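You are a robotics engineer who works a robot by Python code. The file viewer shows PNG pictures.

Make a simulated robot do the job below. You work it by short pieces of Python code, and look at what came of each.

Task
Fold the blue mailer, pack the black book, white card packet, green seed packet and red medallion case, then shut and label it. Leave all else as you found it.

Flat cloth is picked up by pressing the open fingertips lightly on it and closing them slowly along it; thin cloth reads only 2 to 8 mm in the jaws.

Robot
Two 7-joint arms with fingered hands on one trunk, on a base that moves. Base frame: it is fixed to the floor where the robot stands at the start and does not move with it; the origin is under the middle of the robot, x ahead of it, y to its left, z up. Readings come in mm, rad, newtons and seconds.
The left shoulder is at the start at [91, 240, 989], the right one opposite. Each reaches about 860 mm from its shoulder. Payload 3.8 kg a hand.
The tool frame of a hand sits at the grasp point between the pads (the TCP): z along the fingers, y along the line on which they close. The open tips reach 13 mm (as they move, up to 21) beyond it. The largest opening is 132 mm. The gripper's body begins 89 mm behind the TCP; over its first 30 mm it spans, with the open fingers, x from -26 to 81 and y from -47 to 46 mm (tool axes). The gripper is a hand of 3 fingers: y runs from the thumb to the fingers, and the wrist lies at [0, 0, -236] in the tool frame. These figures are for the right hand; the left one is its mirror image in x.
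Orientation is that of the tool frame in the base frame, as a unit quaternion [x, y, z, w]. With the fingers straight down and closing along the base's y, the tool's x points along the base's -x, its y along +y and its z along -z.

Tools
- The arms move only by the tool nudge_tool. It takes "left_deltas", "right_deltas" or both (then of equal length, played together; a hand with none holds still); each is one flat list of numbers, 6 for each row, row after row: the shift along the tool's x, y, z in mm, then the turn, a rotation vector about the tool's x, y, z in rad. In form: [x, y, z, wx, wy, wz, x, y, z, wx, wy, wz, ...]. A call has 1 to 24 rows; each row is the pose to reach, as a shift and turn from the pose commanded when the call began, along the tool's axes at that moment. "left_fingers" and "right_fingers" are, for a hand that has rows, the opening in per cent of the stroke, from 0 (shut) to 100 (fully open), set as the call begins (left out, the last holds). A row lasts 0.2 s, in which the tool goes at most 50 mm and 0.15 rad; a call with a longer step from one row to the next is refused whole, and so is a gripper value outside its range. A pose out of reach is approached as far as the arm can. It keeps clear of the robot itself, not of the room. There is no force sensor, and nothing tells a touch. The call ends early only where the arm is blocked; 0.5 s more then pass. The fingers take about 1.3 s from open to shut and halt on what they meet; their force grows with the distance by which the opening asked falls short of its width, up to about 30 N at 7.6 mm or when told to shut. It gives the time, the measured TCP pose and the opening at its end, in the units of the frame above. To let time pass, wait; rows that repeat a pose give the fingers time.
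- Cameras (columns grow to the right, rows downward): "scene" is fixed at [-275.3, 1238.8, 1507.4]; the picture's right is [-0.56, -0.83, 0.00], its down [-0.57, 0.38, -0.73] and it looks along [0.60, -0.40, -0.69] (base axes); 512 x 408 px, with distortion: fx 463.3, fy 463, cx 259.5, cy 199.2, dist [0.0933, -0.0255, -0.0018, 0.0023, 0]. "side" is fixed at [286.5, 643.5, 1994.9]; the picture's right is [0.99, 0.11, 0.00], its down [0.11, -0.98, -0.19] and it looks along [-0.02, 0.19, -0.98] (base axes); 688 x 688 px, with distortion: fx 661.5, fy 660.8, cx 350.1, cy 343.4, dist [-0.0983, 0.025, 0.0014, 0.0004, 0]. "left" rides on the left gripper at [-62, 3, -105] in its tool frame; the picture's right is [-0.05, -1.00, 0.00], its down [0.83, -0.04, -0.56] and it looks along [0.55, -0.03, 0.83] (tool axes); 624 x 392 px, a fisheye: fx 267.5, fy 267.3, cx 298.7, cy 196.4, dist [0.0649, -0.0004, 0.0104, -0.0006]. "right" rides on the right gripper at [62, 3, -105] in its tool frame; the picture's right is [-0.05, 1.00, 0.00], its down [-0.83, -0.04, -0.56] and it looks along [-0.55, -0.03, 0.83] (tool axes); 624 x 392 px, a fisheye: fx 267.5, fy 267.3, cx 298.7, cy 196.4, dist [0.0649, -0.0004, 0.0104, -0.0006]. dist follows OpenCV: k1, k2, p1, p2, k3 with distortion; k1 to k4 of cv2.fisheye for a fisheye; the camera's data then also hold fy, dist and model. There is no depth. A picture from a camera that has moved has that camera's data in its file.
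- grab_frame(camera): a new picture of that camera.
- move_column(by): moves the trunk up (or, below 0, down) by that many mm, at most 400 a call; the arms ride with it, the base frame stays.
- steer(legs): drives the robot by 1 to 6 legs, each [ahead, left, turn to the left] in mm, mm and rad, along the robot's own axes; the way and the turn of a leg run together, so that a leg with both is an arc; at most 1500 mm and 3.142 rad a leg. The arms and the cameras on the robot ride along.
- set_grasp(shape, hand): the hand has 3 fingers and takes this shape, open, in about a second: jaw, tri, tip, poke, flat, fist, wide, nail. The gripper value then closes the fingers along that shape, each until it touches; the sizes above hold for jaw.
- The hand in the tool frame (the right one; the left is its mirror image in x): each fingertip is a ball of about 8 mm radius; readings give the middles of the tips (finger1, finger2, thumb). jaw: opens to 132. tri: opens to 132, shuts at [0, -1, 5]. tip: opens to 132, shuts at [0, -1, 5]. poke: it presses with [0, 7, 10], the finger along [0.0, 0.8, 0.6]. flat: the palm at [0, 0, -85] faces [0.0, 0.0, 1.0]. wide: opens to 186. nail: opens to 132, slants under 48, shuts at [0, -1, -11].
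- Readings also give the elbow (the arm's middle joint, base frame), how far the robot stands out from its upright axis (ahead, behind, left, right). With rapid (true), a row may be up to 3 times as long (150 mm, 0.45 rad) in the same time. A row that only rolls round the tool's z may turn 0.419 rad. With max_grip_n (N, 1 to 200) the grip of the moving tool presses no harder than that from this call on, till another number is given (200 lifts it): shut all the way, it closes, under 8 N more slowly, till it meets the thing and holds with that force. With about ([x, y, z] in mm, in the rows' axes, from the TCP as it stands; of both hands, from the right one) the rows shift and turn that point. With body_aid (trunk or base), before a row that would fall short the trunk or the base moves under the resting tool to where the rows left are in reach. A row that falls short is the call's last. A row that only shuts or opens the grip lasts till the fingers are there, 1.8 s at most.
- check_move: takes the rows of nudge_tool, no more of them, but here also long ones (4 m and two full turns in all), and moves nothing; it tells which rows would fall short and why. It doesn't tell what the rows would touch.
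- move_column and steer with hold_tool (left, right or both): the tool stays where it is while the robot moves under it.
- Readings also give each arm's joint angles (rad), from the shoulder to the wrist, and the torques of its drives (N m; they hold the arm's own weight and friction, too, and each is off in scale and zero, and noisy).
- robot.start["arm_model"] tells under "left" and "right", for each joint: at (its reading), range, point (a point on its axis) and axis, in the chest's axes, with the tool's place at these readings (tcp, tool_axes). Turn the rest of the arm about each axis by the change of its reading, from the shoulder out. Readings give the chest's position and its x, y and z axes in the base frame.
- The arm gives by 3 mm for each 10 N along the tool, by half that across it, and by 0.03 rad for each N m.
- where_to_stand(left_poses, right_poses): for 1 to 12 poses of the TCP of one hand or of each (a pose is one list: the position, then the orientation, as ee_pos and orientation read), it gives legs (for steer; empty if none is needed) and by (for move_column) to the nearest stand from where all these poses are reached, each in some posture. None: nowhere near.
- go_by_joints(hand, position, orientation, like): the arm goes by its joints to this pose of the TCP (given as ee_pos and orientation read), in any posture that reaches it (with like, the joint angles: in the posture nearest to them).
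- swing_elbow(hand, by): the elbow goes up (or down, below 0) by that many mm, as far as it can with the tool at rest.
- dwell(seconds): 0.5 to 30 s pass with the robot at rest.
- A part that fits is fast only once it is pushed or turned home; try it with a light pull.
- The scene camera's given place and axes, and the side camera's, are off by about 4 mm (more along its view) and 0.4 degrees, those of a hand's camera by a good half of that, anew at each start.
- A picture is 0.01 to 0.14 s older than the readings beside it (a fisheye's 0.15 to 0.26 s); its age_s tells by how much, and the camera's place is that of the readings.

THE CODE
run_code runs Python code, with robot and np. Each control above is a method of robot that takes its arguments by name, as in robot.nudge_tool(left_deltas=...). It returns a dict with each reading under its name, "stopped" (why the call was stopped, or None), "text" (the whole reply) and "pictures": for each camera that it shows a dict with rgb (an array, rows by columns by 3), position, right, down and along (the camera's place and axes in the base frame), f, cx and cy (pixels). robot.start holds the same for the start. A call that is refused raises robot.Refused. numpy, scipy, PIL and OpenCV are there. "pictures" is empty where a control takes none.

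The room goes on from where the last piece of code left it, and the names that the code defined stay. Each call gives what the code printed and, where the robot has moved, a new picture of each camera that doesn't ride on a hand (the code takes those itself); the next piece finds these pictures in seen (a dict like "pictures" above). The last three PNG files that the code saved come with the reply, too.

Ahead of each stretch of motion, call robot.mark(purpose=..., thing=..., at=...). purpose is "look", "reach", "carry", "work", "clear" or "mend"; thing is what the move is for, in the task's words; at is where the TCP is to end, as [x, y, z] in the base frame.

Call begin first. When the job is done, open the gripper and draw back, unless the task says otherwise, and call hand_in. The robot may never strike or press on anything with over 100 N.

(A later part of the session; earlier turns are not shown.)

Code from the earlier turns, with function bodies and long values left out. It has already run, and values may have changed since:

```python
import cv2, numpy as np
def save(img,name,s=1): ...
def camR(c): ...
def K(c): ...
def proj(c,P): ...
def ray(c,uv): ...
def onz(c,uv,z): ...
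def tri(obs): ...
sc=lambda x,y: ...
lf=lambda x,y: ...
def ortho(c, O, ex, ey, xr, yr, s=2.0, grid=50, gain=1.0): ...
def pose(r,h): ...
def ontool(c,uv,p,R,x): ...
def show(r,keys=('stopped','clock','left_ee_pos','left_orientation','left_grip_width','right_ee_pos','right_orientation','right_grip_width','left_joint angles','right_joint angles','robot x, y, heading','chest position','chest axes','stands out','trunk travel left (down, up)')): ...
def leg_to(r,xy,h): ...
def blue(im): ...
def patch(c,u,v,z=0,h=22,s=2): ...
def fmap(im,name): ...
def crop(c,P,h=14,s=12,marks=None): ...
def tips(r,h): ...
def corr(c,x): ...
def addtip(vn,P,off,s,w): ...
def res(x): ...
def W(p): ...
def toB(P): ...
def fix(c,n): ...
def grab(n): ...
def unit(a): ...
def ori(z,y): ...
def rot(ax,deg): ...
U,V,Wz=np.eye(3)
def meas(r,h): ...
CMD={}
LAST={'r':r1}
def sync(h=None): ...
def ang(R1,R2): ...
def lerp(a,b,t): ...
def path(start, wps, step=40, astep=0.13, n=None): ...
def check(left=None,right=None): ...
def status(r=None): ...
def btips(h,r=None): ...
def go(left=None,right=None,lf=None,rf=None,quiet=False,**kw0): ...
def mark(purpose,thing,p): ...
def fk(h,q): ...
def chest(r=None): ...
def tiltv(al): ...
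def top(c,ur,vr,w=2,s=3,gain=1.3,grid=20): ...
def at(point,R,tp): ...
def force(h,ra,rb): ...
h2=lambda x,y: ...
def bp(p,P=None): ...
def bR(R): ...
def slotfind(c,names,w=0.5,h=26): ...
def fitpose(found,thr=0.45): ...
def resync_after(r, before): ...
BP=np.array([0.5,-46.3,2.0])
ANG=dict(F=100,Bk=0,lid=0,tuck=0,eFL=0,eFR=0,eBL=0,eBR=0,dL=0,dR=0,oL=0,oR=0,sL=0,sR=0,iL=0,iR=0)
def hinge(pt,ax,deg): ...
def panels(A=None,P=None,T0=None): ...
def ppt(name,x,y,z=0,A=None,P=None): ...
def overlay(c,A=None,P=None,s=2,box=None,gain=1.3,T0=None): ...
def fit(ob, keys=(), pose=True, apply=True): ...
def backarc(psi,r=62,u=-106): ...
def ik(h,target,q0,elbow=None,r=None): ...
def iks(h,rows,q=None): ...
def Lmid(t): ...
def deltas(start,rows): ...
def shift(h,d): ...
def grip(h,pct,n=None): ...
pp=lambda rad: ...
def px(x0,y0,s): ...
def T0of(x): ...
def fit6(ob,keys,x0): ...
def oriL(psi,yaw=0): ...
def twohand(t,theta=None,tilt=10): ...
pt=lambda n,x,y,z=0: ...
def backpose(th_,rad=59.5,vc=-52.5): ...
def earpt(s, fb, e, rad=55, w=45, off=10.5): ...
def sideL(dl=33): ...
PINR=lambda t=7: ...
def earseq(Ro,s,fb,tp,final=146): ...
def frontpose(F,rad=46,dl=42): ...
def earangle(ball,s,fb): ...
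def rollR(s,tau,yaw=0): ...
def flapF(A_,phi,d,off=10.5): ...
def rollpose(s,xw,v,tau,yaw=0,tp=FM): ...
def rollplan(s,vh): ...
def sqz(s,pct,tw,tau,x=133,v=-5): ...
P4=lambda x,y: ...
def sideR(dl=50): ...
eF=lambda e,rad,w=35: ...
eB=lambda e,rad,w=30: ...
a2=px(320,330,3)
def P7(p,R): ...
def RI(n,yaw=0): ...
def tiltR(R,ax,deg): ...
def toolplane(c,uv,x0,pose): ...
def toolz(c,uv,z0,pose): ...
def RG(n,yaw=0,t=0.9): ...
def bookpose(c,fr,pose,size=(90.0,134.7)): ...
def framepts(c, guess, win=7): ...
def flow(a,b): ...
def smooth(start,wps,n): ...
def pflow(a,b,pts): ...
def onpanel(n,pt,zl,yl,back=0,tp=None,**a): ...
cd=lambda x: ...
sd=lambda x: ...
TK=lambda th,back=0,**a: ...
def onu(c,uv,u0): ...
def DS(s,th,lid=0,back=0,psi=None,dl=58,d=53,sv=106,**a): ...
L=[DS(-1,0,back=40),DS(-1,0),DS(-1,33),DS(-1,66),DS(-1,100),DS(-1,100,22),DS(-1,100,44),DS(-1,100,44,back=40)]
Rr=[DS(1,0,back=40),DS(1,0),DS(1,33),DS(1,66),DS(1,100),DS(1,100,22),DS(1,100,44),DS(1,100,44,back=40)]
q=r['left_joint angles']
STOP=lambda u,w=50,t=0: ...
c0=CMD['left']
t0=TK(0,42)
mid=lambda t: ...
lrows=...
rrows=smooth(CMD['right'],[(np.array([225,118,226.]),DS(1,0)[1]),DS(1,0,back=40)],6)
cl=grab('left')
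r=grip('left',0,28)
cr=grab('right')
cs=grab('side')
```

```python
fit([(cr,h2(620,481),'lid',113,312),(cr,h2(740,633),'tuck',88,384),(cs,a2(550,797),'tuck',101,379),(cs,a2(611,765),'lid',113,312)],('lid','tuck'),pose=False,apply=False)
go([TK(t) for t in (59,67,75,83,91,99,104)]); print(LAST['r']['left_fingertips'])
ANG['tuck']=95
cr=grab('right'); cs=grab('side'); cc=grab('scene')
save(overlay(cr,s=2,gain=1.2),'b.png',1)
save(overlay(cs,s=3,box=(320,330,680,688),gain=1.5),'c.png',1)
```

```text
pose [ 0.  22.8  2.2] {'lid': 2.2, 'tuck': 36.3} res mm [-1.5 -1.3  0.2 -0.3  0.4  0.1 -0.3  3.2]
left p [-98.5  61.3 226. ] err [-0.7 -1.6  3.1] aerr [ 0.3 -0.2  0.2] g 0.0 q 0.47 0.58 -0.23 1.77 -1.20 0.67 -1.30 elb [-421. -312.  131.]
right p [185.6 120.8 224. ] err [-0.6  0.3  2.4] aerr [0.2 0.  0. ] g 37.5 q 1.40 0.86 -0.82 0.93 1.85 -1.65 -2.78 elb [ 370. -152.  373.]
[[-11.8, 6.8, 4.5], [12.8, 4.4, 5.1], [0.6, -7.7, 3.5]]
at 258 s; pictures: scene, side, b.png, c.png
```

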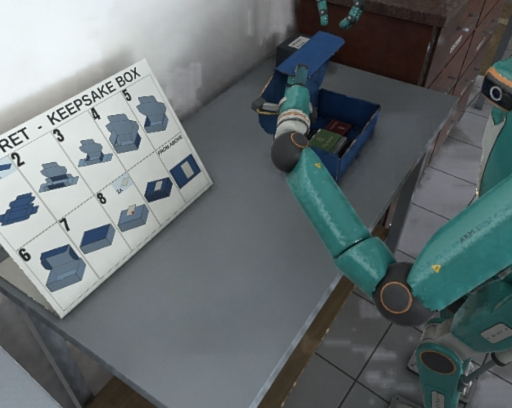

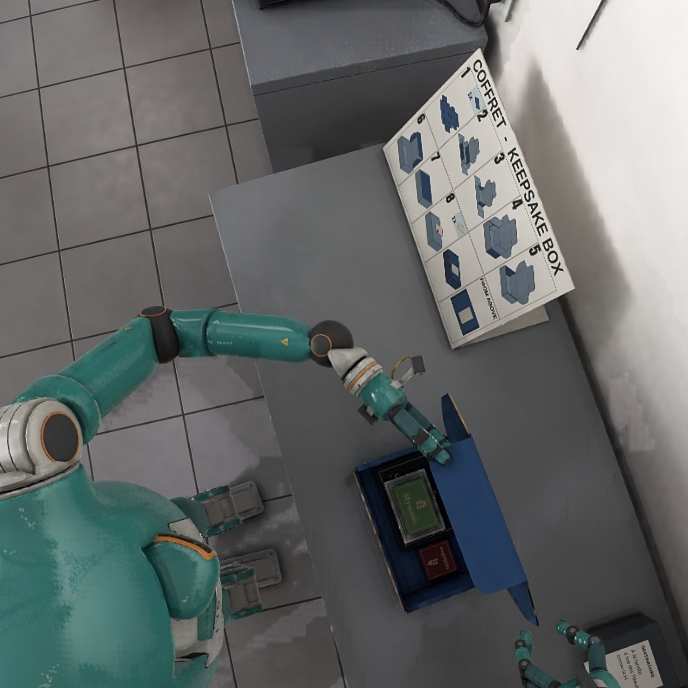

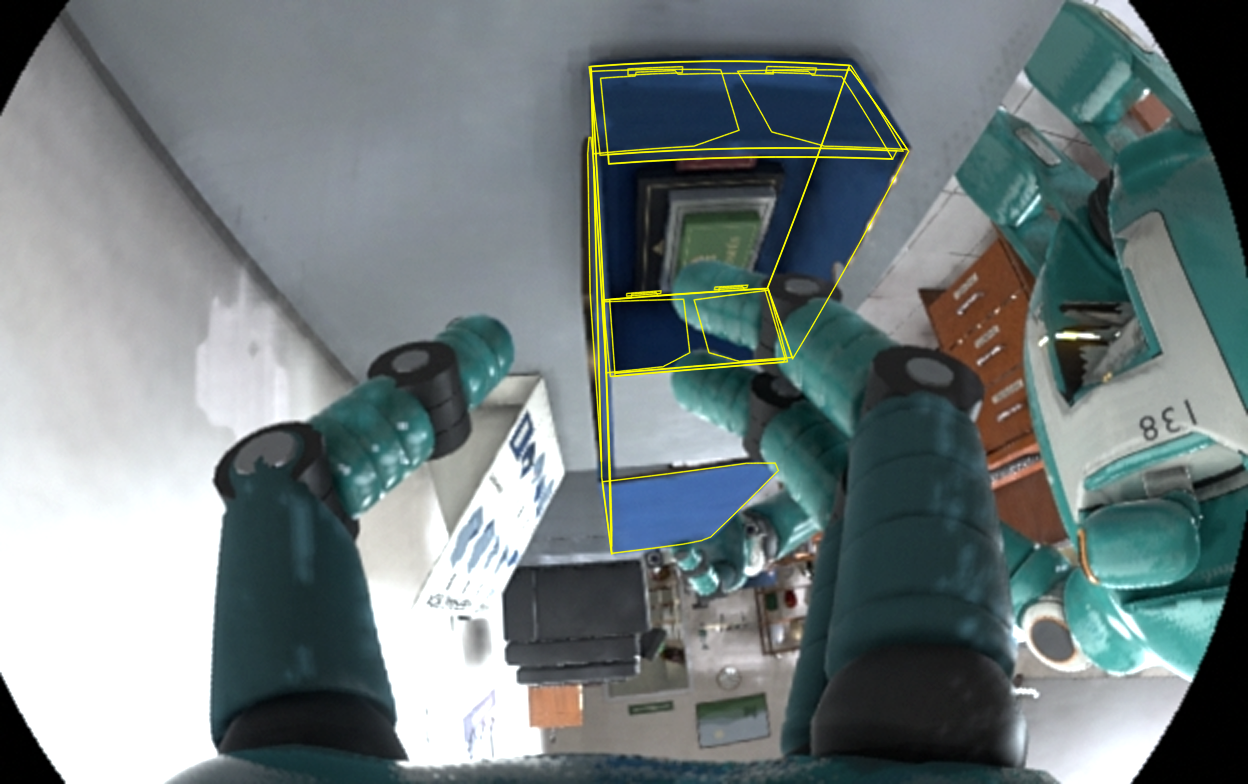

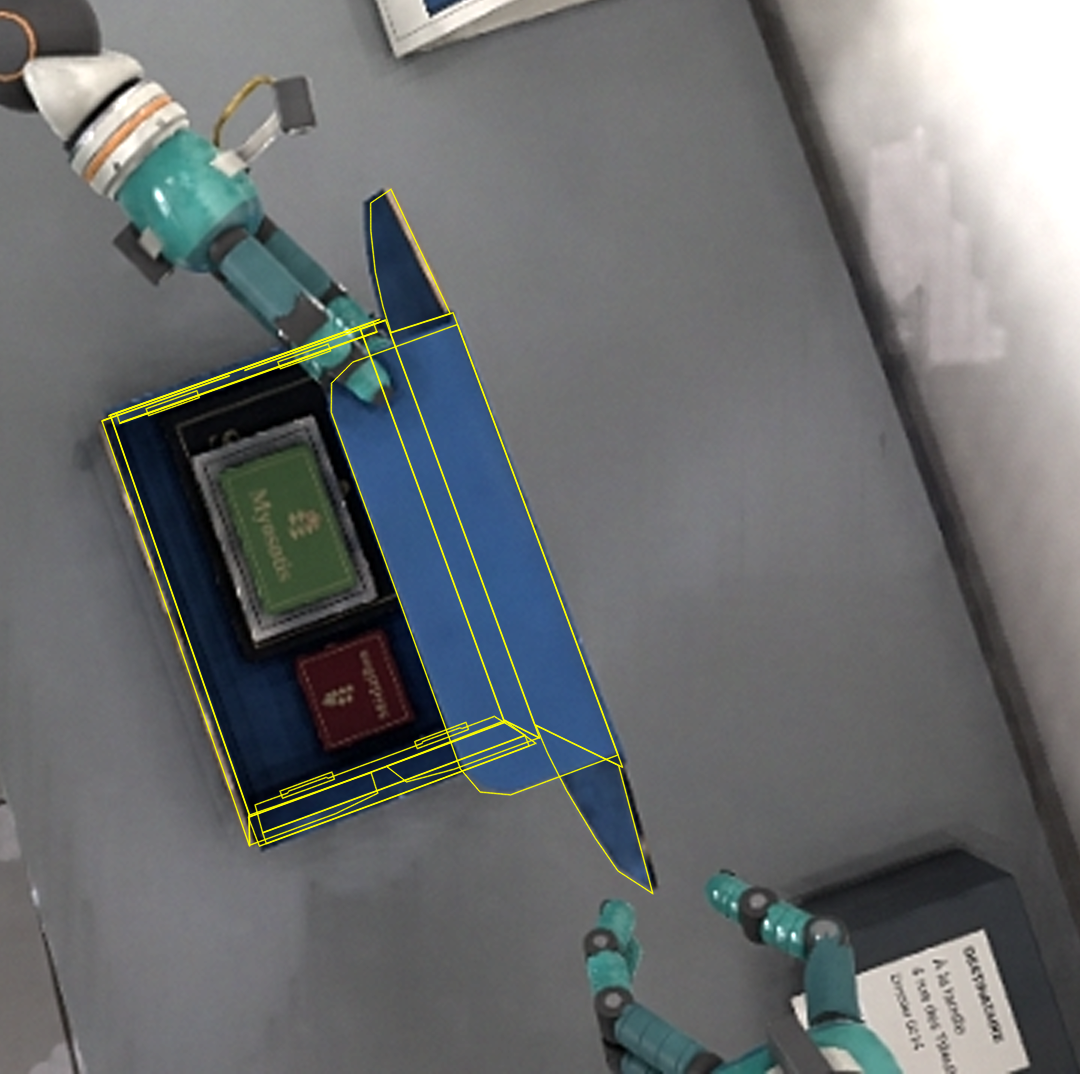

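```python
d0=DS(-1,0,back=40); t1=TK(58,40)
rows=[TK(97),TK(89),TK(81,3),TK(73,10),TK(65,24),t1]
rows+=path(t1,[(np.array([-176,78,262.]),lerp(t1,d0,.55)[1]),(np.array([-197,102,238.]),lerp(t1,d0,.92)[1]),d0],astep=0.14)
print(len(rows),max(ang(a[1],b[1]) for a,b in zip(rows,rows[1:])))
mark('reach','blue mailer: dust flaps',DS(-1,0)[0])
go(rows,lf=28)
ANG['tuck']=48
cl=grab('left'); cr=grab('right'); cs=grab('side')
save(overlay(cl,s=2,gain=1.2),'a.png',1); save(overlay(cr,s=2,gain=1.2),'b.png',1)
save(overlay(cs,s=3,box=(320,330,680,688),gain=1.5),'c.png',1)
```

```text
15 0.13962634015954642
left p [-194.7  103.6  221.7] err [-1.8 -2.6  0.1] aerr [-0.1 -0.1  0.2] g 36.5 q 1.38 0.93 -0.90 1.17 -1.24 1.50 0.58 elb [-432. -161.  373.]
right p [185.5 121.3 223.7] err [-0.6  0.7  2.1] aerr [0.2 0.  0. ] g 37.5 q 1.40 0.86 -0.82 0.93 1.85 -1.65 -2.78 elb [ 370. -152.  373.]
at 261 s; pictures: scene, side, a.png, b.png, c.png
```

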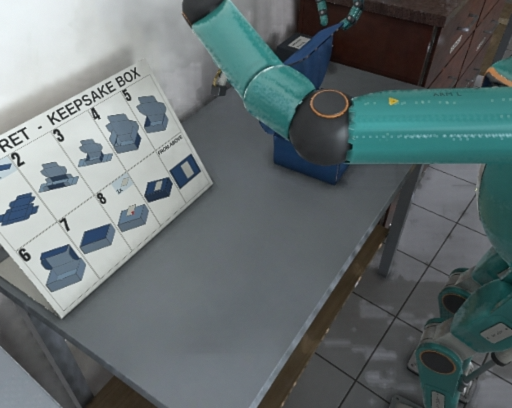

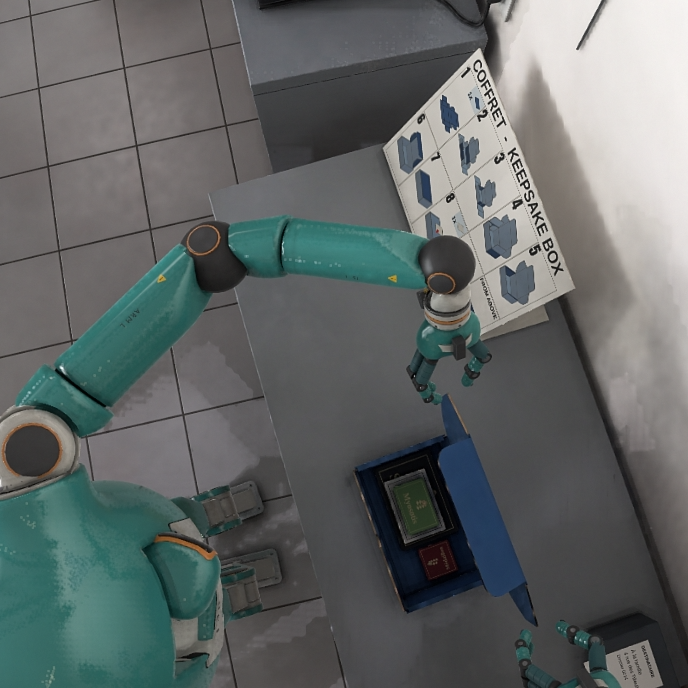

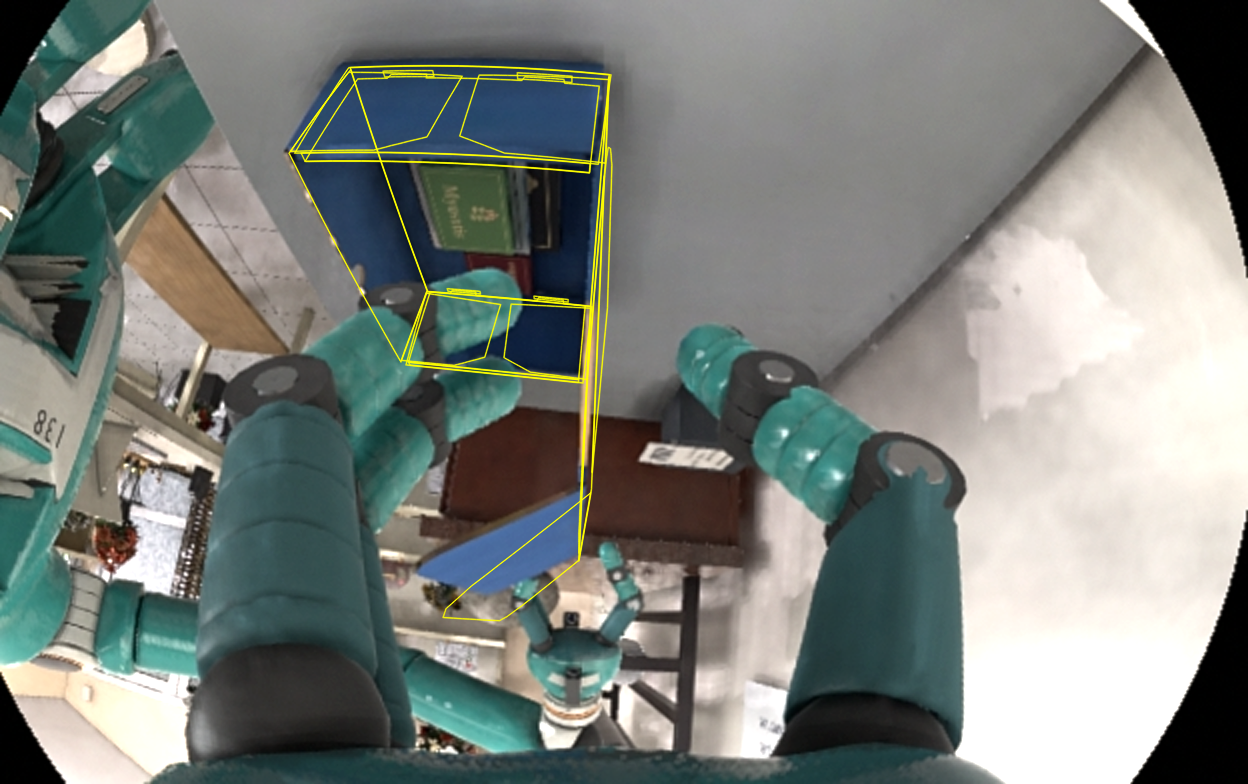

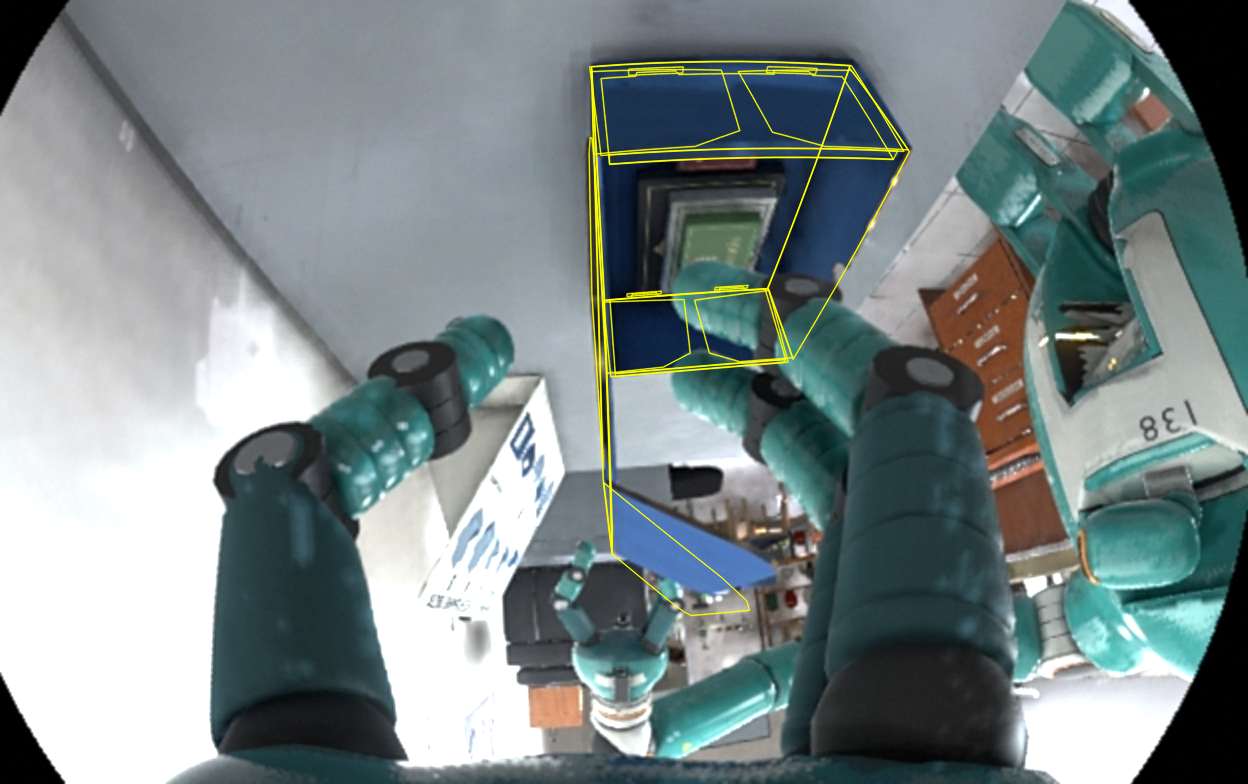

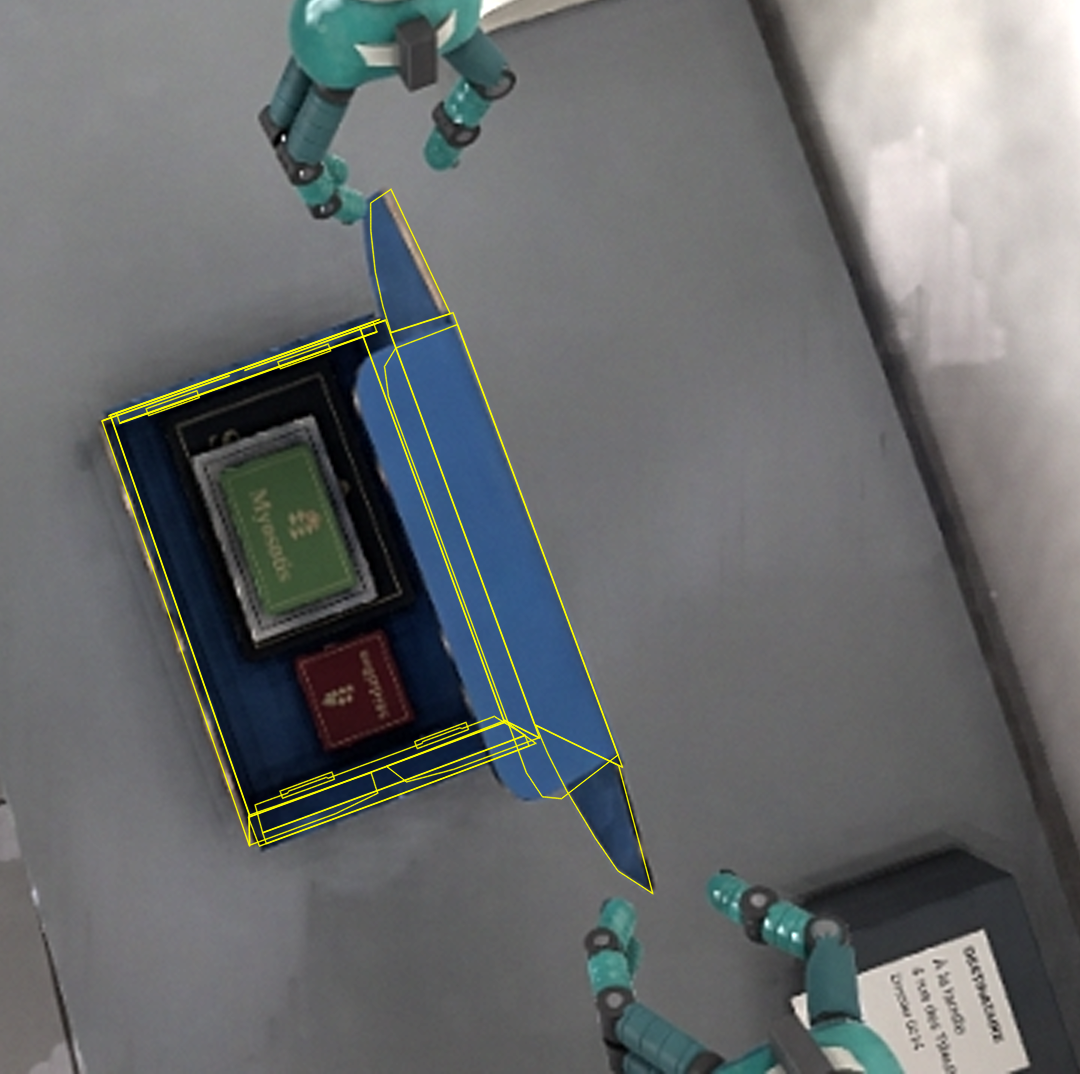

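```python
fit([(cr,h2(614,484),'lid',113,312),(cr,h2(773,572),'tuck',88,384),(cl,h2(418,571),'tuck',-88,384),(cl,h2(581,490),'lid',-113,312)],('lid','tuck'),pose=False)
ANG['lid']=float(ANG['lid']); LID0=ANG['lid']
from matplotlib.path import Path as MP
def handpts(h,g=2):
    m=1 if h=='right' else -1; out=[]
    k=np.interp(g,[2,13,50,113],[0,1,2,3])
    yd=np.interp(g,[2,13,50,113],[26,31,45,67]); ym=np.interp(g,[2,13,50,113],[41,44,53,60]); yt=g/2+8
    for x,sg in ((12,1),(-12,1),(0,-1)):
        ch=np.array([[x,sg*yt,4.7],[x,sg*(yd-(5 if sg<0 else 0)),-14],[x,sg*(ym+(3 if sg<0 else 0)),-45],[x,sg*30,-88]]); rr=[8,10,11,11]
        for i in range(3):
            for t in np.linspace(0,1,5): out.append(np.r_[ch[i]+(ch[i+1]-ch[i])*t,rr[i]+(rr[i+1]-rr[i])*t])
    for z in (-105,-120,-135):
        for y in (-21,0,21): out.append([0,y,z,26])
    for z in (-160,-190,-236): out.append([0,0,z,40])
    for z in (-102,-112,-122): out.append([-m*37,0,z,9])
    out.append([m*68,3,-113,17]); out.append([m*48,3,-122,8]); out.append([m*55,3,-145,10])
    return np.array(out,float)
def polydist(Q,poly):
    poly=np.array(poly,float); ins=MP(poly).contains_points(Q[:,:2]); d=np.full(len(Q),1e9)
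    for a,b in zip(poly,np.roll(poly,-1,0)):
        t=np.clip((Q[:,:2]-a)@(b-a)/((b-a)@(b-a)),0,1); d=np.minimum(d,np.linalg.norm(Q[:,:2]-a-t[:,None]*(b-a),axis=1))
    return np.hypot(np.where(ins,0,d),Q[:,2])
def clear(h,pose,names,g=2,**a):
    A=dict(ANG); A.update(a); pn=panels(A); H=handpts(h,g); X=H[:,:3]@pose[1].T+pose[0]; o={}
    for n in names:
        T,poly=pn[n]; Q=(X-T[:3,3])@T[:3,:3]; d=polydist(Q,poly)-H[:,3]-1.2; i=d.argmin(); o[n]=(round(float(d[i])),np.round(H[i,:3]).astype(int).tolist())
    o['table']=round(float((X[:,2]-H[:,3]).min()+1.5)); return o
for dl,sv in ((58,106),(52,100)):
    print(dl,sv)
    for th,lid in ((0,0),(33,0),(66,0),(85,0),(100,0),(100,22),(100,44)):
        print(th,lid,clear('left',DS(-1,th,lid,dl=dl,sv=sv),['tuck','lid','oL','F'],dL=th,lid=lid))
```

```text
pose [ 0.  22.8  2.2] {'lid': 0.9, 'tuck': 61.3} res mm [-1.7 -2.3  1.6 -1.  -1.2  2.1  1.2 -0.7]
Traceback (most recent call last):
  File "code124", line 3, in <module>
    from matplotlib.path import Path as MP
ModuleNotFoundError: No module named 'matplotlib'
at 261 s; pictures: none, as the robot has not moved
```

```python
def handpts(h,g=2):
    m=1 if h=='right' else -1; out=[]
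    yd=np.interp(g,[2,13,50,113],[26,31,45,67]); ym=np.interp(g,[2,13,50,113],[41,44,53,60]); yt=g/2+8
    for x,sg in ((12,1),(-12,1),(0,-1)):
        ch=np.array([[x,sg*yt,4.7],[x,sg*(yd-(5 if sg<0 else 0)),-14],[x,sg*(ym+(3 if sg<0 else 0)),-45],[x,sg*30,-88]]); rr=[8,10,11,11]
        for i in range(3):
            for t in np.linspace(0,1,5): out.append(np.r_[ch[i]+(ch[i+1]-ch[i])*t,rr[i]+(rr[i+1]-rr[i])*t])
    for z in (-105,-120,-135):
        for y in (-21,0,21): out.append([0,y,z,26])
    for z in (-160,-190,-236): out.append([0,0,z,40])
    for z in (-102,-112,-122): out.append([-m*37,0,z,9])
    out.append([m*68,3,-113,17]); out.append([m*48,3,-122,8]); out.append([m*55,3,-145,10])
    return np.array(out,float)
def polydist(Q,poly):
    poly=np.float32(poly); d=np.array([max(0,-cv2.pointPolygonTest(poly,(float(q[0]),float(q[1])),True)) for q in Q]); return np.hypot(d,Q[:,2])
def clear(h,pose,names,g=2,skip_tips=False,**a):
    A=dict(ANG); A.update(a); pn=panels(A); H=handpts(h,g)
    if skip_tips: H=H[H[:,2]<-6]
    X=H[:,:3]@pose[1].T+pose[0]; o={}
    for n in names:
        T,poly=pn[n]; Q=(X-T[:3,3])@T[:3,:3]; d=polydist(Q,poly)-H[:,3]-1.2; i=d.argmin(); o[n]=(round(float(d[i])),np.round(H[i,:3]).astype(int).tolist())
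    o['table']=round(float((X[:,2]-H[:,3]).min()+1.5)); return o
for dl,sv in ((58,106),(52,100)):
    print(dl,sv)
    for th,lid in ((0,0),(33,0),(66,0),(85,0),(100,0),(100,22),(100,44)):
        P=DS(-1,th,lid,dl=dl,sv=sv)
        print(th,lid,clear('left',P,['tuck','lid','oL','F'],dL=th,lid=lid),clear('left',P,['dL'],skip_tips=True,dL=th,lid=lid)['dL'])
```

```text
58 106
0 0 {'tuck': (56, [12, 13, 0]), 'lid': (35, [12, 9, 5]), 'oL': (103, [-12, 9, 5]), 'F': (188, [-12, 26, -14]), 'table': 171} (7, [0, -18, -9])
33 0 {'tuck': (43, [12, 41, -45]), 'lid': (35, [12, 9, 5]), 'oL': (98, [-12, 9, 5]), 'F': (158, [-12, 26, -14]), 'table': 173} (7, [0, -18, -9])
66 0 {'tuck': (25, [12, 41, -45]), 'lid': (36, [12, 9, 5]), 'oL': (95, [-12, 9, 5]), 'F': (144, [-12, 9, 5]), 'table': 177} (6, [12, 22, -9])
85 0 {'tuck': (17, [12, 41, -45]), 'lid': (37, [12, 9, 5]), 'oL': (94, [0, -9, 5]), 'F': (143, [-12, 9, 5]), 'table': 176} (2, [12, 22, -9])
100 0 {'tuck': (14, [12, 41, -45]), 'lid': (35, [12, 9, 5]), 'oL': (93, [0, -9, 5]), 'F': (145, [-68, 3, -113]), 'table': 176} (-1, [12, 22, -9])
100 22 {'tuck': (14, [12, 41, -45]), 'lid': (35, [12, 9, 5]), 'oL': (69, [0, -12, 0]), 'F': (84, [-68, 3, -113]), 'table': 150} (-1, [12, 22, -9])
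100 44 {'tuck': (14, [12, 41, -45]), 'lid': (35, [12, 9, 5]), 'oL': (31, [0, -18, -9]), 'F': (39, [-12, 34, -30]), 'table': 65} (-1, [12, 22, -9])
52 100
0 0 {'tuck': (60, [12, 13, 0]), 'lid': (35, [12, 9, 5]), 'oL': (96, [-12, 9, 5]), 'F': (184, [-12, 26, -14]), 'table': 164} (7, [0, -18, -9])
33 0 {'tuck': (51, [12, 41, -45]), 'lid': (36, [12, 9, 5]), 'oL': (91, [-12, 9, 5]), 'F': (151, [-12, 26, -14]), 'table': 166} (7, [0, -18, -9])
66 0 {'tuck': (35, [12, 41, -45]), 'lid': (37, [12, 9, 5]), 'oL': (87, [-12, 9, 5]), 'F': (139, [-12, 13, 0]), 'table': 170} (6, [12, 22, -9])
85 0 {'tuck': (27, [12, 41, -45]), 'lid': (38, [12, 9, 5]), 'oL': (88, [0, -9, 5]), 'F': (137, [-12, 9, 5]), 'table': 171} (2, [12, 22, -9])
100 0 {'tuck': (24, [12, 41, -45]), 'lid': (36, [12, 9, 5]), 'oL': (88, [0, -9, 5]), 'F': (127, [-68, 3, -113]), 'table': 170} (-2, [12, 22, -9])
100 22 {'tuck': (24, [12, 41, -45]), 'lid': (36, [12, 9, 5]), 'oL': (64, [0, -15, -5]), 'F': (68, [-68, 3, -113]), 'table': 132} (-2, [12, 22, -9])
100 44 {'tuck': (24, [12, 41, -45]), 'lid': (36, [12, 9, 5]), 'oL': (26, [0, -18, -9]), 'F': (30, [-12, 37, -37]), 'table': 49} (-2, [12, 22, -9])
at 261 s; pictures: none, as the robot has not moved
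```

```python
def D2(s,th,lid=0.9,back=0): return DS(s,th,lid,back,psi=np.interp(th,[30,104],[0,35]),dl=55,sv=104,d=53)
ths=(4,11,19,27,36,46,56,66,76,86,95,101,104)
check([D2(-1,t) for t in (0,36,76,104)]+[D2(-1,104,l) for l in (15,30,44)]+[D2(-1,104,44,35)],[D2(1,t) for t in (0,36,76,104)]+[D2(1,104,l) for l in (15,30,44)]+[D2(1,104,44,35)])
go([D2(-1,0,back=b) for b in (22,6,0)],[D2(1,0,back=b) for b in (22,6,0)],quiet=True)
r=robot.nudge_tool(left_deltas=[0.]*6,right_deltas=[0.]*6,left_fingers=0.,right_fingers=0.,max_grip_n=14); LAST['r']=r
print(r['left_fingertips'],r['right_fingertips']); status()
```

```text
every row is in reach
left fingertips at the last pose, as now bent (base frame): [[317.0, 623.0, 925.0], [319.0, 629.0, 948.0], [316.0, 679.0, 922.0]]
right fingertips at the last pose, as now bent (base frame): [[393.0, 460.0, 927.0], [400.0, 457.0, 950.0], [435.0, 425.0, 924.0]]
[[-11.9, 7.4, 4.8], [11.7, 7.2, 4.5], [-0.4, -7.6, 4.1]] [[11.5, 6.5, 4.9], [-12.2, 6.5, 4.6], [-0.3, -8.3, 3.1]]
left p [-171.5  103.4  184.6] err [ 0.4  0.  -1.1] aerr [0.  0.2 0.1] g 0.0 q 1.30 0.90 -0.90 1.22 -1.25 1.40 0.57 elb [-433. -165.  347.]
right p [164.7 116.2 187.6] err [-0.6  0.1  1.9] aerr [-0.1 -0.1  0.3] g 1.7 q 1.31 0.85 -0.82 1.01 1.87 -1.55 -2.78 elb [ 376. -157.  346.]
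at 265 s; pictures: scene, side
```

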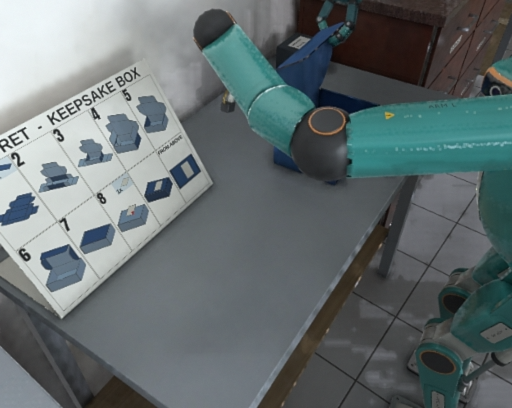

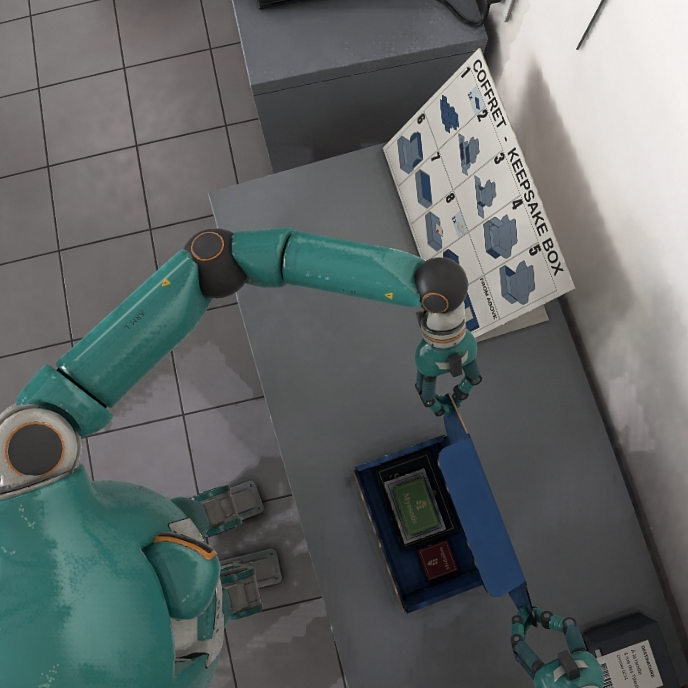

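```python
mark('work','blue mailer: dust flaps',D2(-1,104)[0])
Lr=[D2(-1,t) for t in ths]; Rr=[D2(1,t) for t in ths]
print(max(ang(a[1],b[1]) for a,b in zip(Lr,Lr[1:])))
go(Lr[:6],Rr[:6]); print(LAST['r']['left_fingertips'],LAST['r']['right_fingertips'])
ANG.update(dL=46,dR=46)
cl=grab('left'); cr=grab('right'); cs=grab('side')
save(overlay(cl,s=2,gain=1.2),'a.png',1); save(overlay(cr,s=2,gain=1.2),'b.png',1)
save(overlay(cs,s=3,box=(320,330,680,688),gain=1.5),'c.png',1)
```

```text
0.14400289097805472
left p [-158.7   63.4  187.1] err [-5.2 -1.2 -0.1] aerr [ 0.3 -0.   0.3] g 0.0 q 1.22 1.13 -0.96 1.82 -1.60 1.04 1.74 elb [-492. -208.  361.]
right p [151.6  73.6 188.6] err [ 1.7 -2.4  1.4] aerr [ 0.3 -0.3  0.1] g 0.8 q 1.14 1.13 -0.83 1.71 1.64 -1.13 -1.67 elb [ 454. -221.  347.]
[[-11.4, 4.6, 5.3], [11.7, 7.2, 4.5], [-0.4, -7.6, 4.1]] [[13.0, 4.1, 3.9], [-11.3, 6.7, 4.7], [-0.3, -8.6, 3.7]]
at 267 s; pictures: scene, side, a.png, b.png, c.png
```

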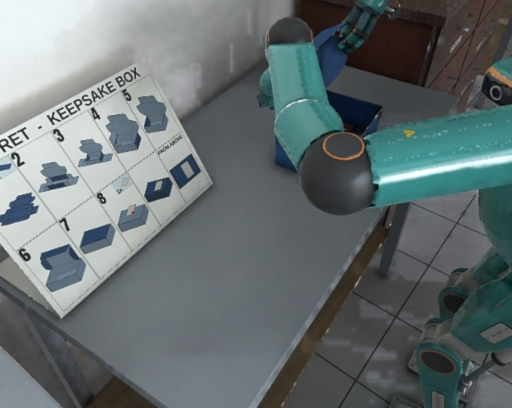

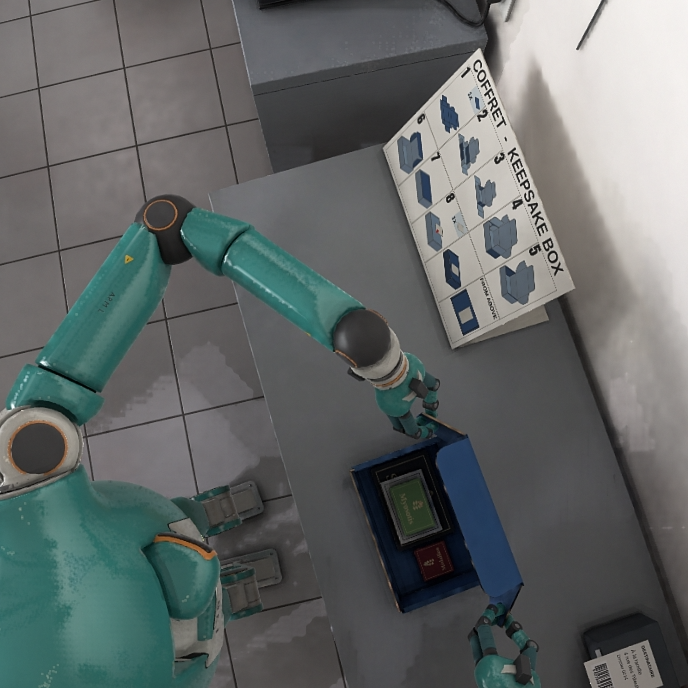

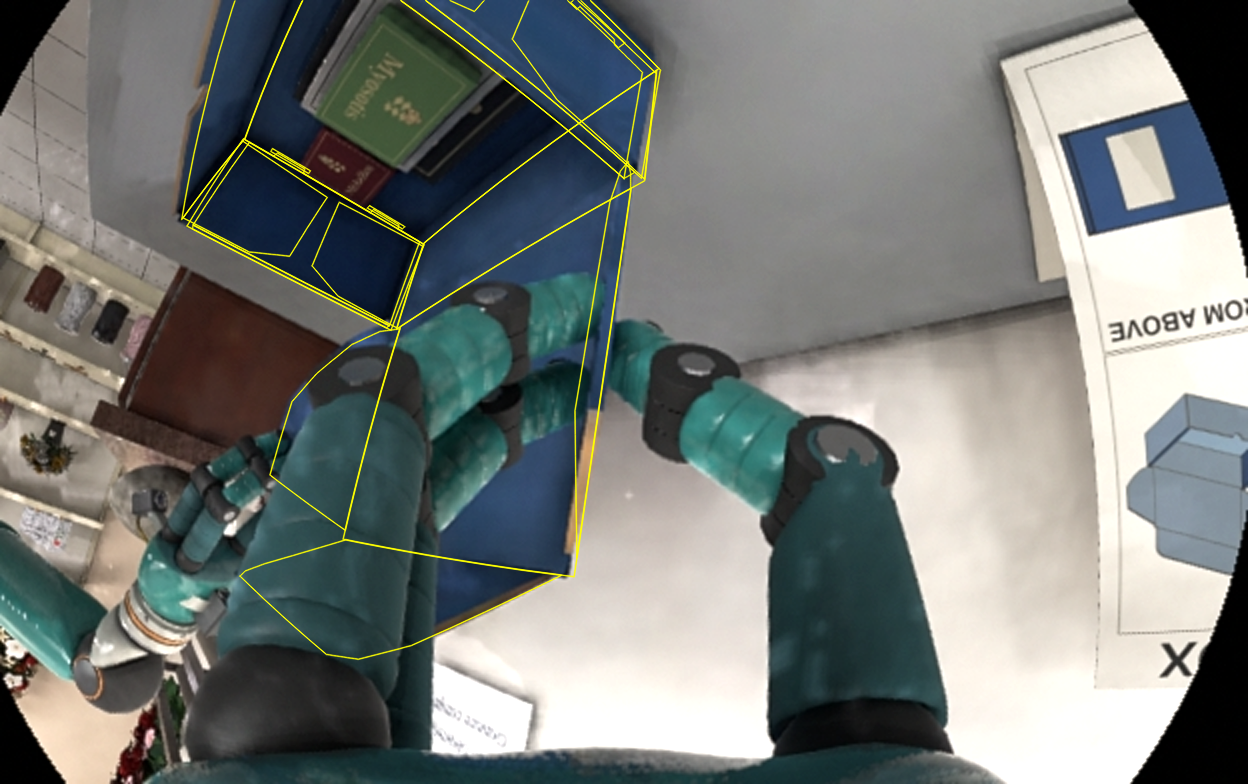

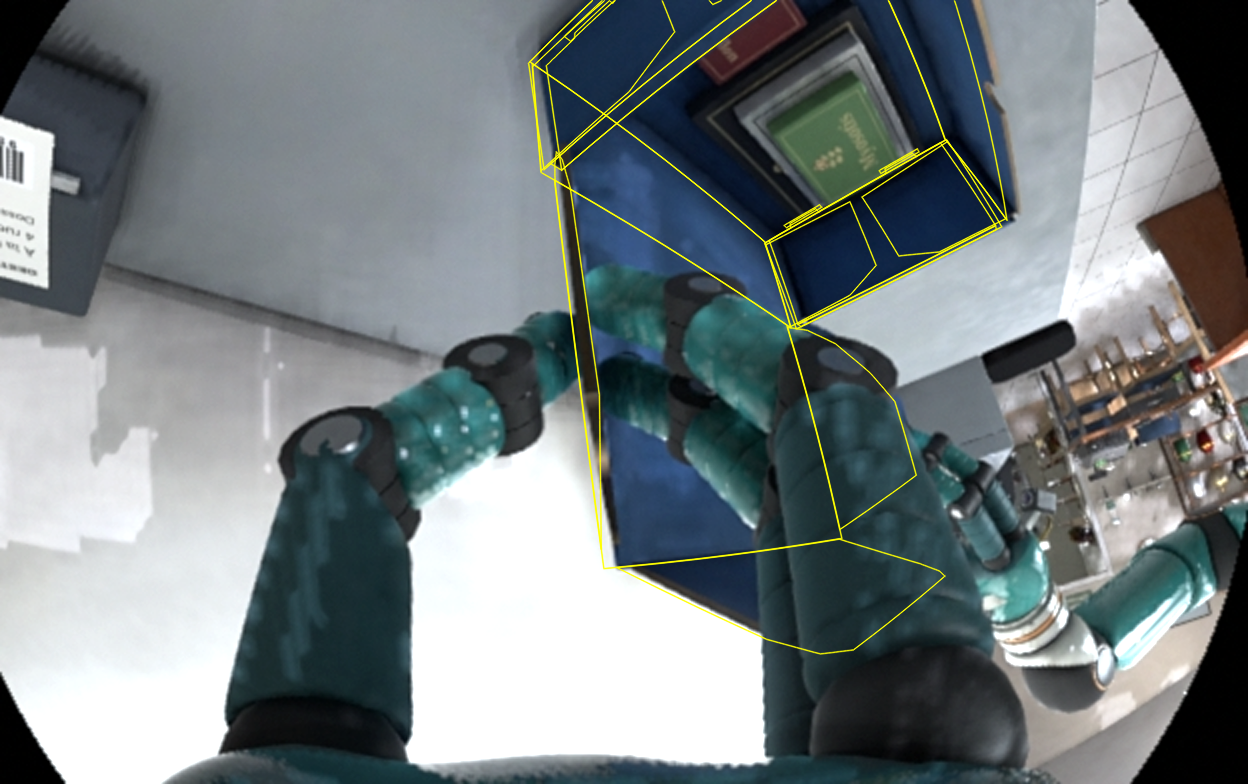

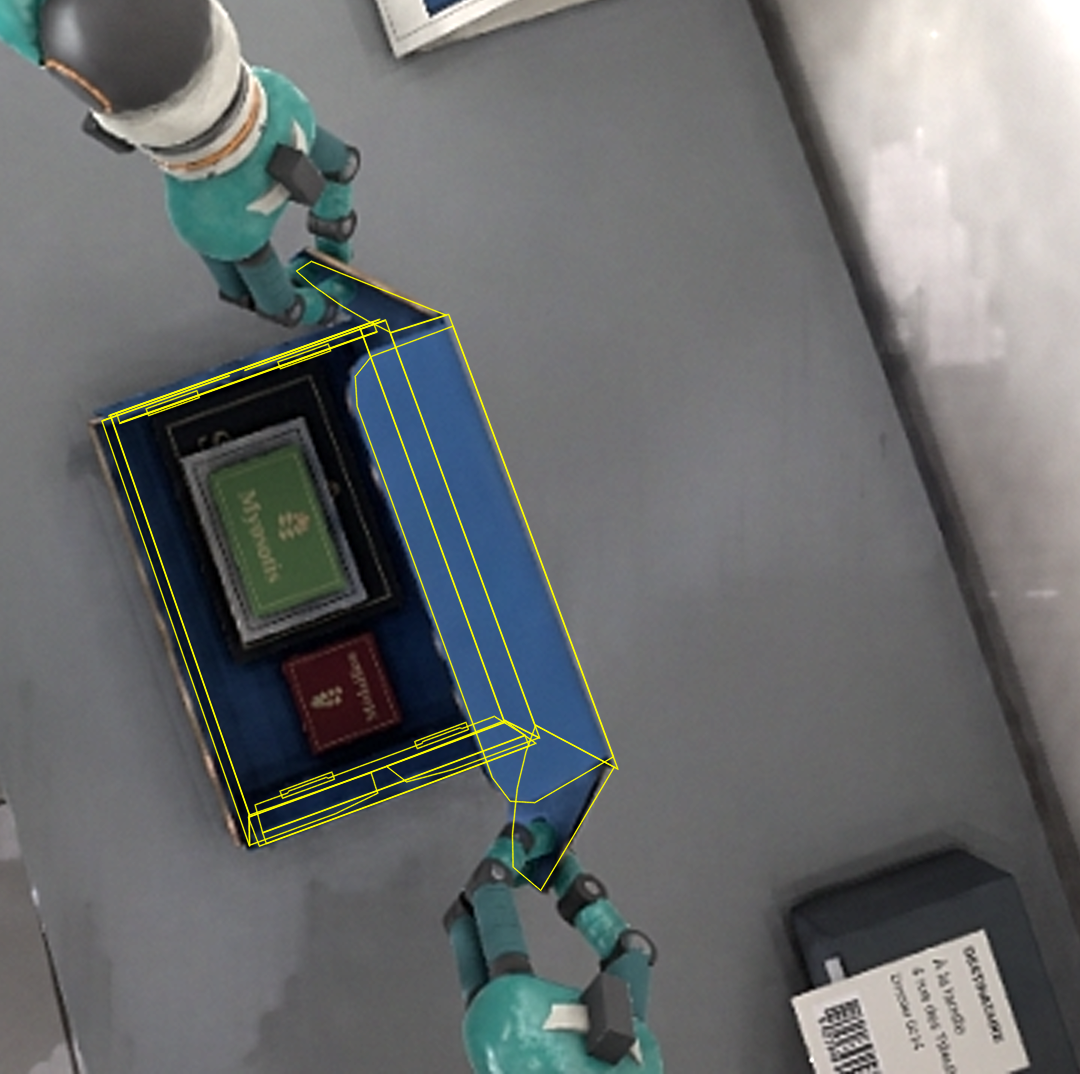

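```python
go(Lr[6:],Rr[6:]); print(LAST['r']['left_fingertips'],LAST['r']['right_fingertips'])
ANG.update(dL=100,dR=100); BP0=BP.copy()
cl=grab('left'); cr=grab('right'); cs=grab('side')
save(overlay(cl,s=2,gain=1.3),'a.png',1); save(overlay(cr,s=2,gain=1.3),'b.png',1)
save(overlay(cs,s=3,box=(320,330,680,688),gain=1.5),'c.png',1)
```

```text
left p [-106.7   51.3  188.7] err [-3.7 -0.9  1.4] aerr [-0.2  0.   0.5] g 0.0 q 1.06 0.99 -0.85 2.11 -2.26 1.11 3.00 elb [-475. -207.  304.]
right p [100.5  58.  191. ] err [-0.  -1.8  3.7] aerr [ 0.  -0.2  0.2] g 1.8 q 1.03 1.12 -0.83 2.07 1.07 -0.96 -0.37 elb [ 459. -236.  323.]
[[-12.0, 7.4, 6.1], [12.4, 9.4, 5.4], [0.4, -7.3, 2.8]] [[11.6, 6.9, 5.8], [-11.7, 7.9, 5.4], [-0.2, -8.0, 2.9]]
at 269 s; pictures: scene, side, a.png, b.png, c.png
```

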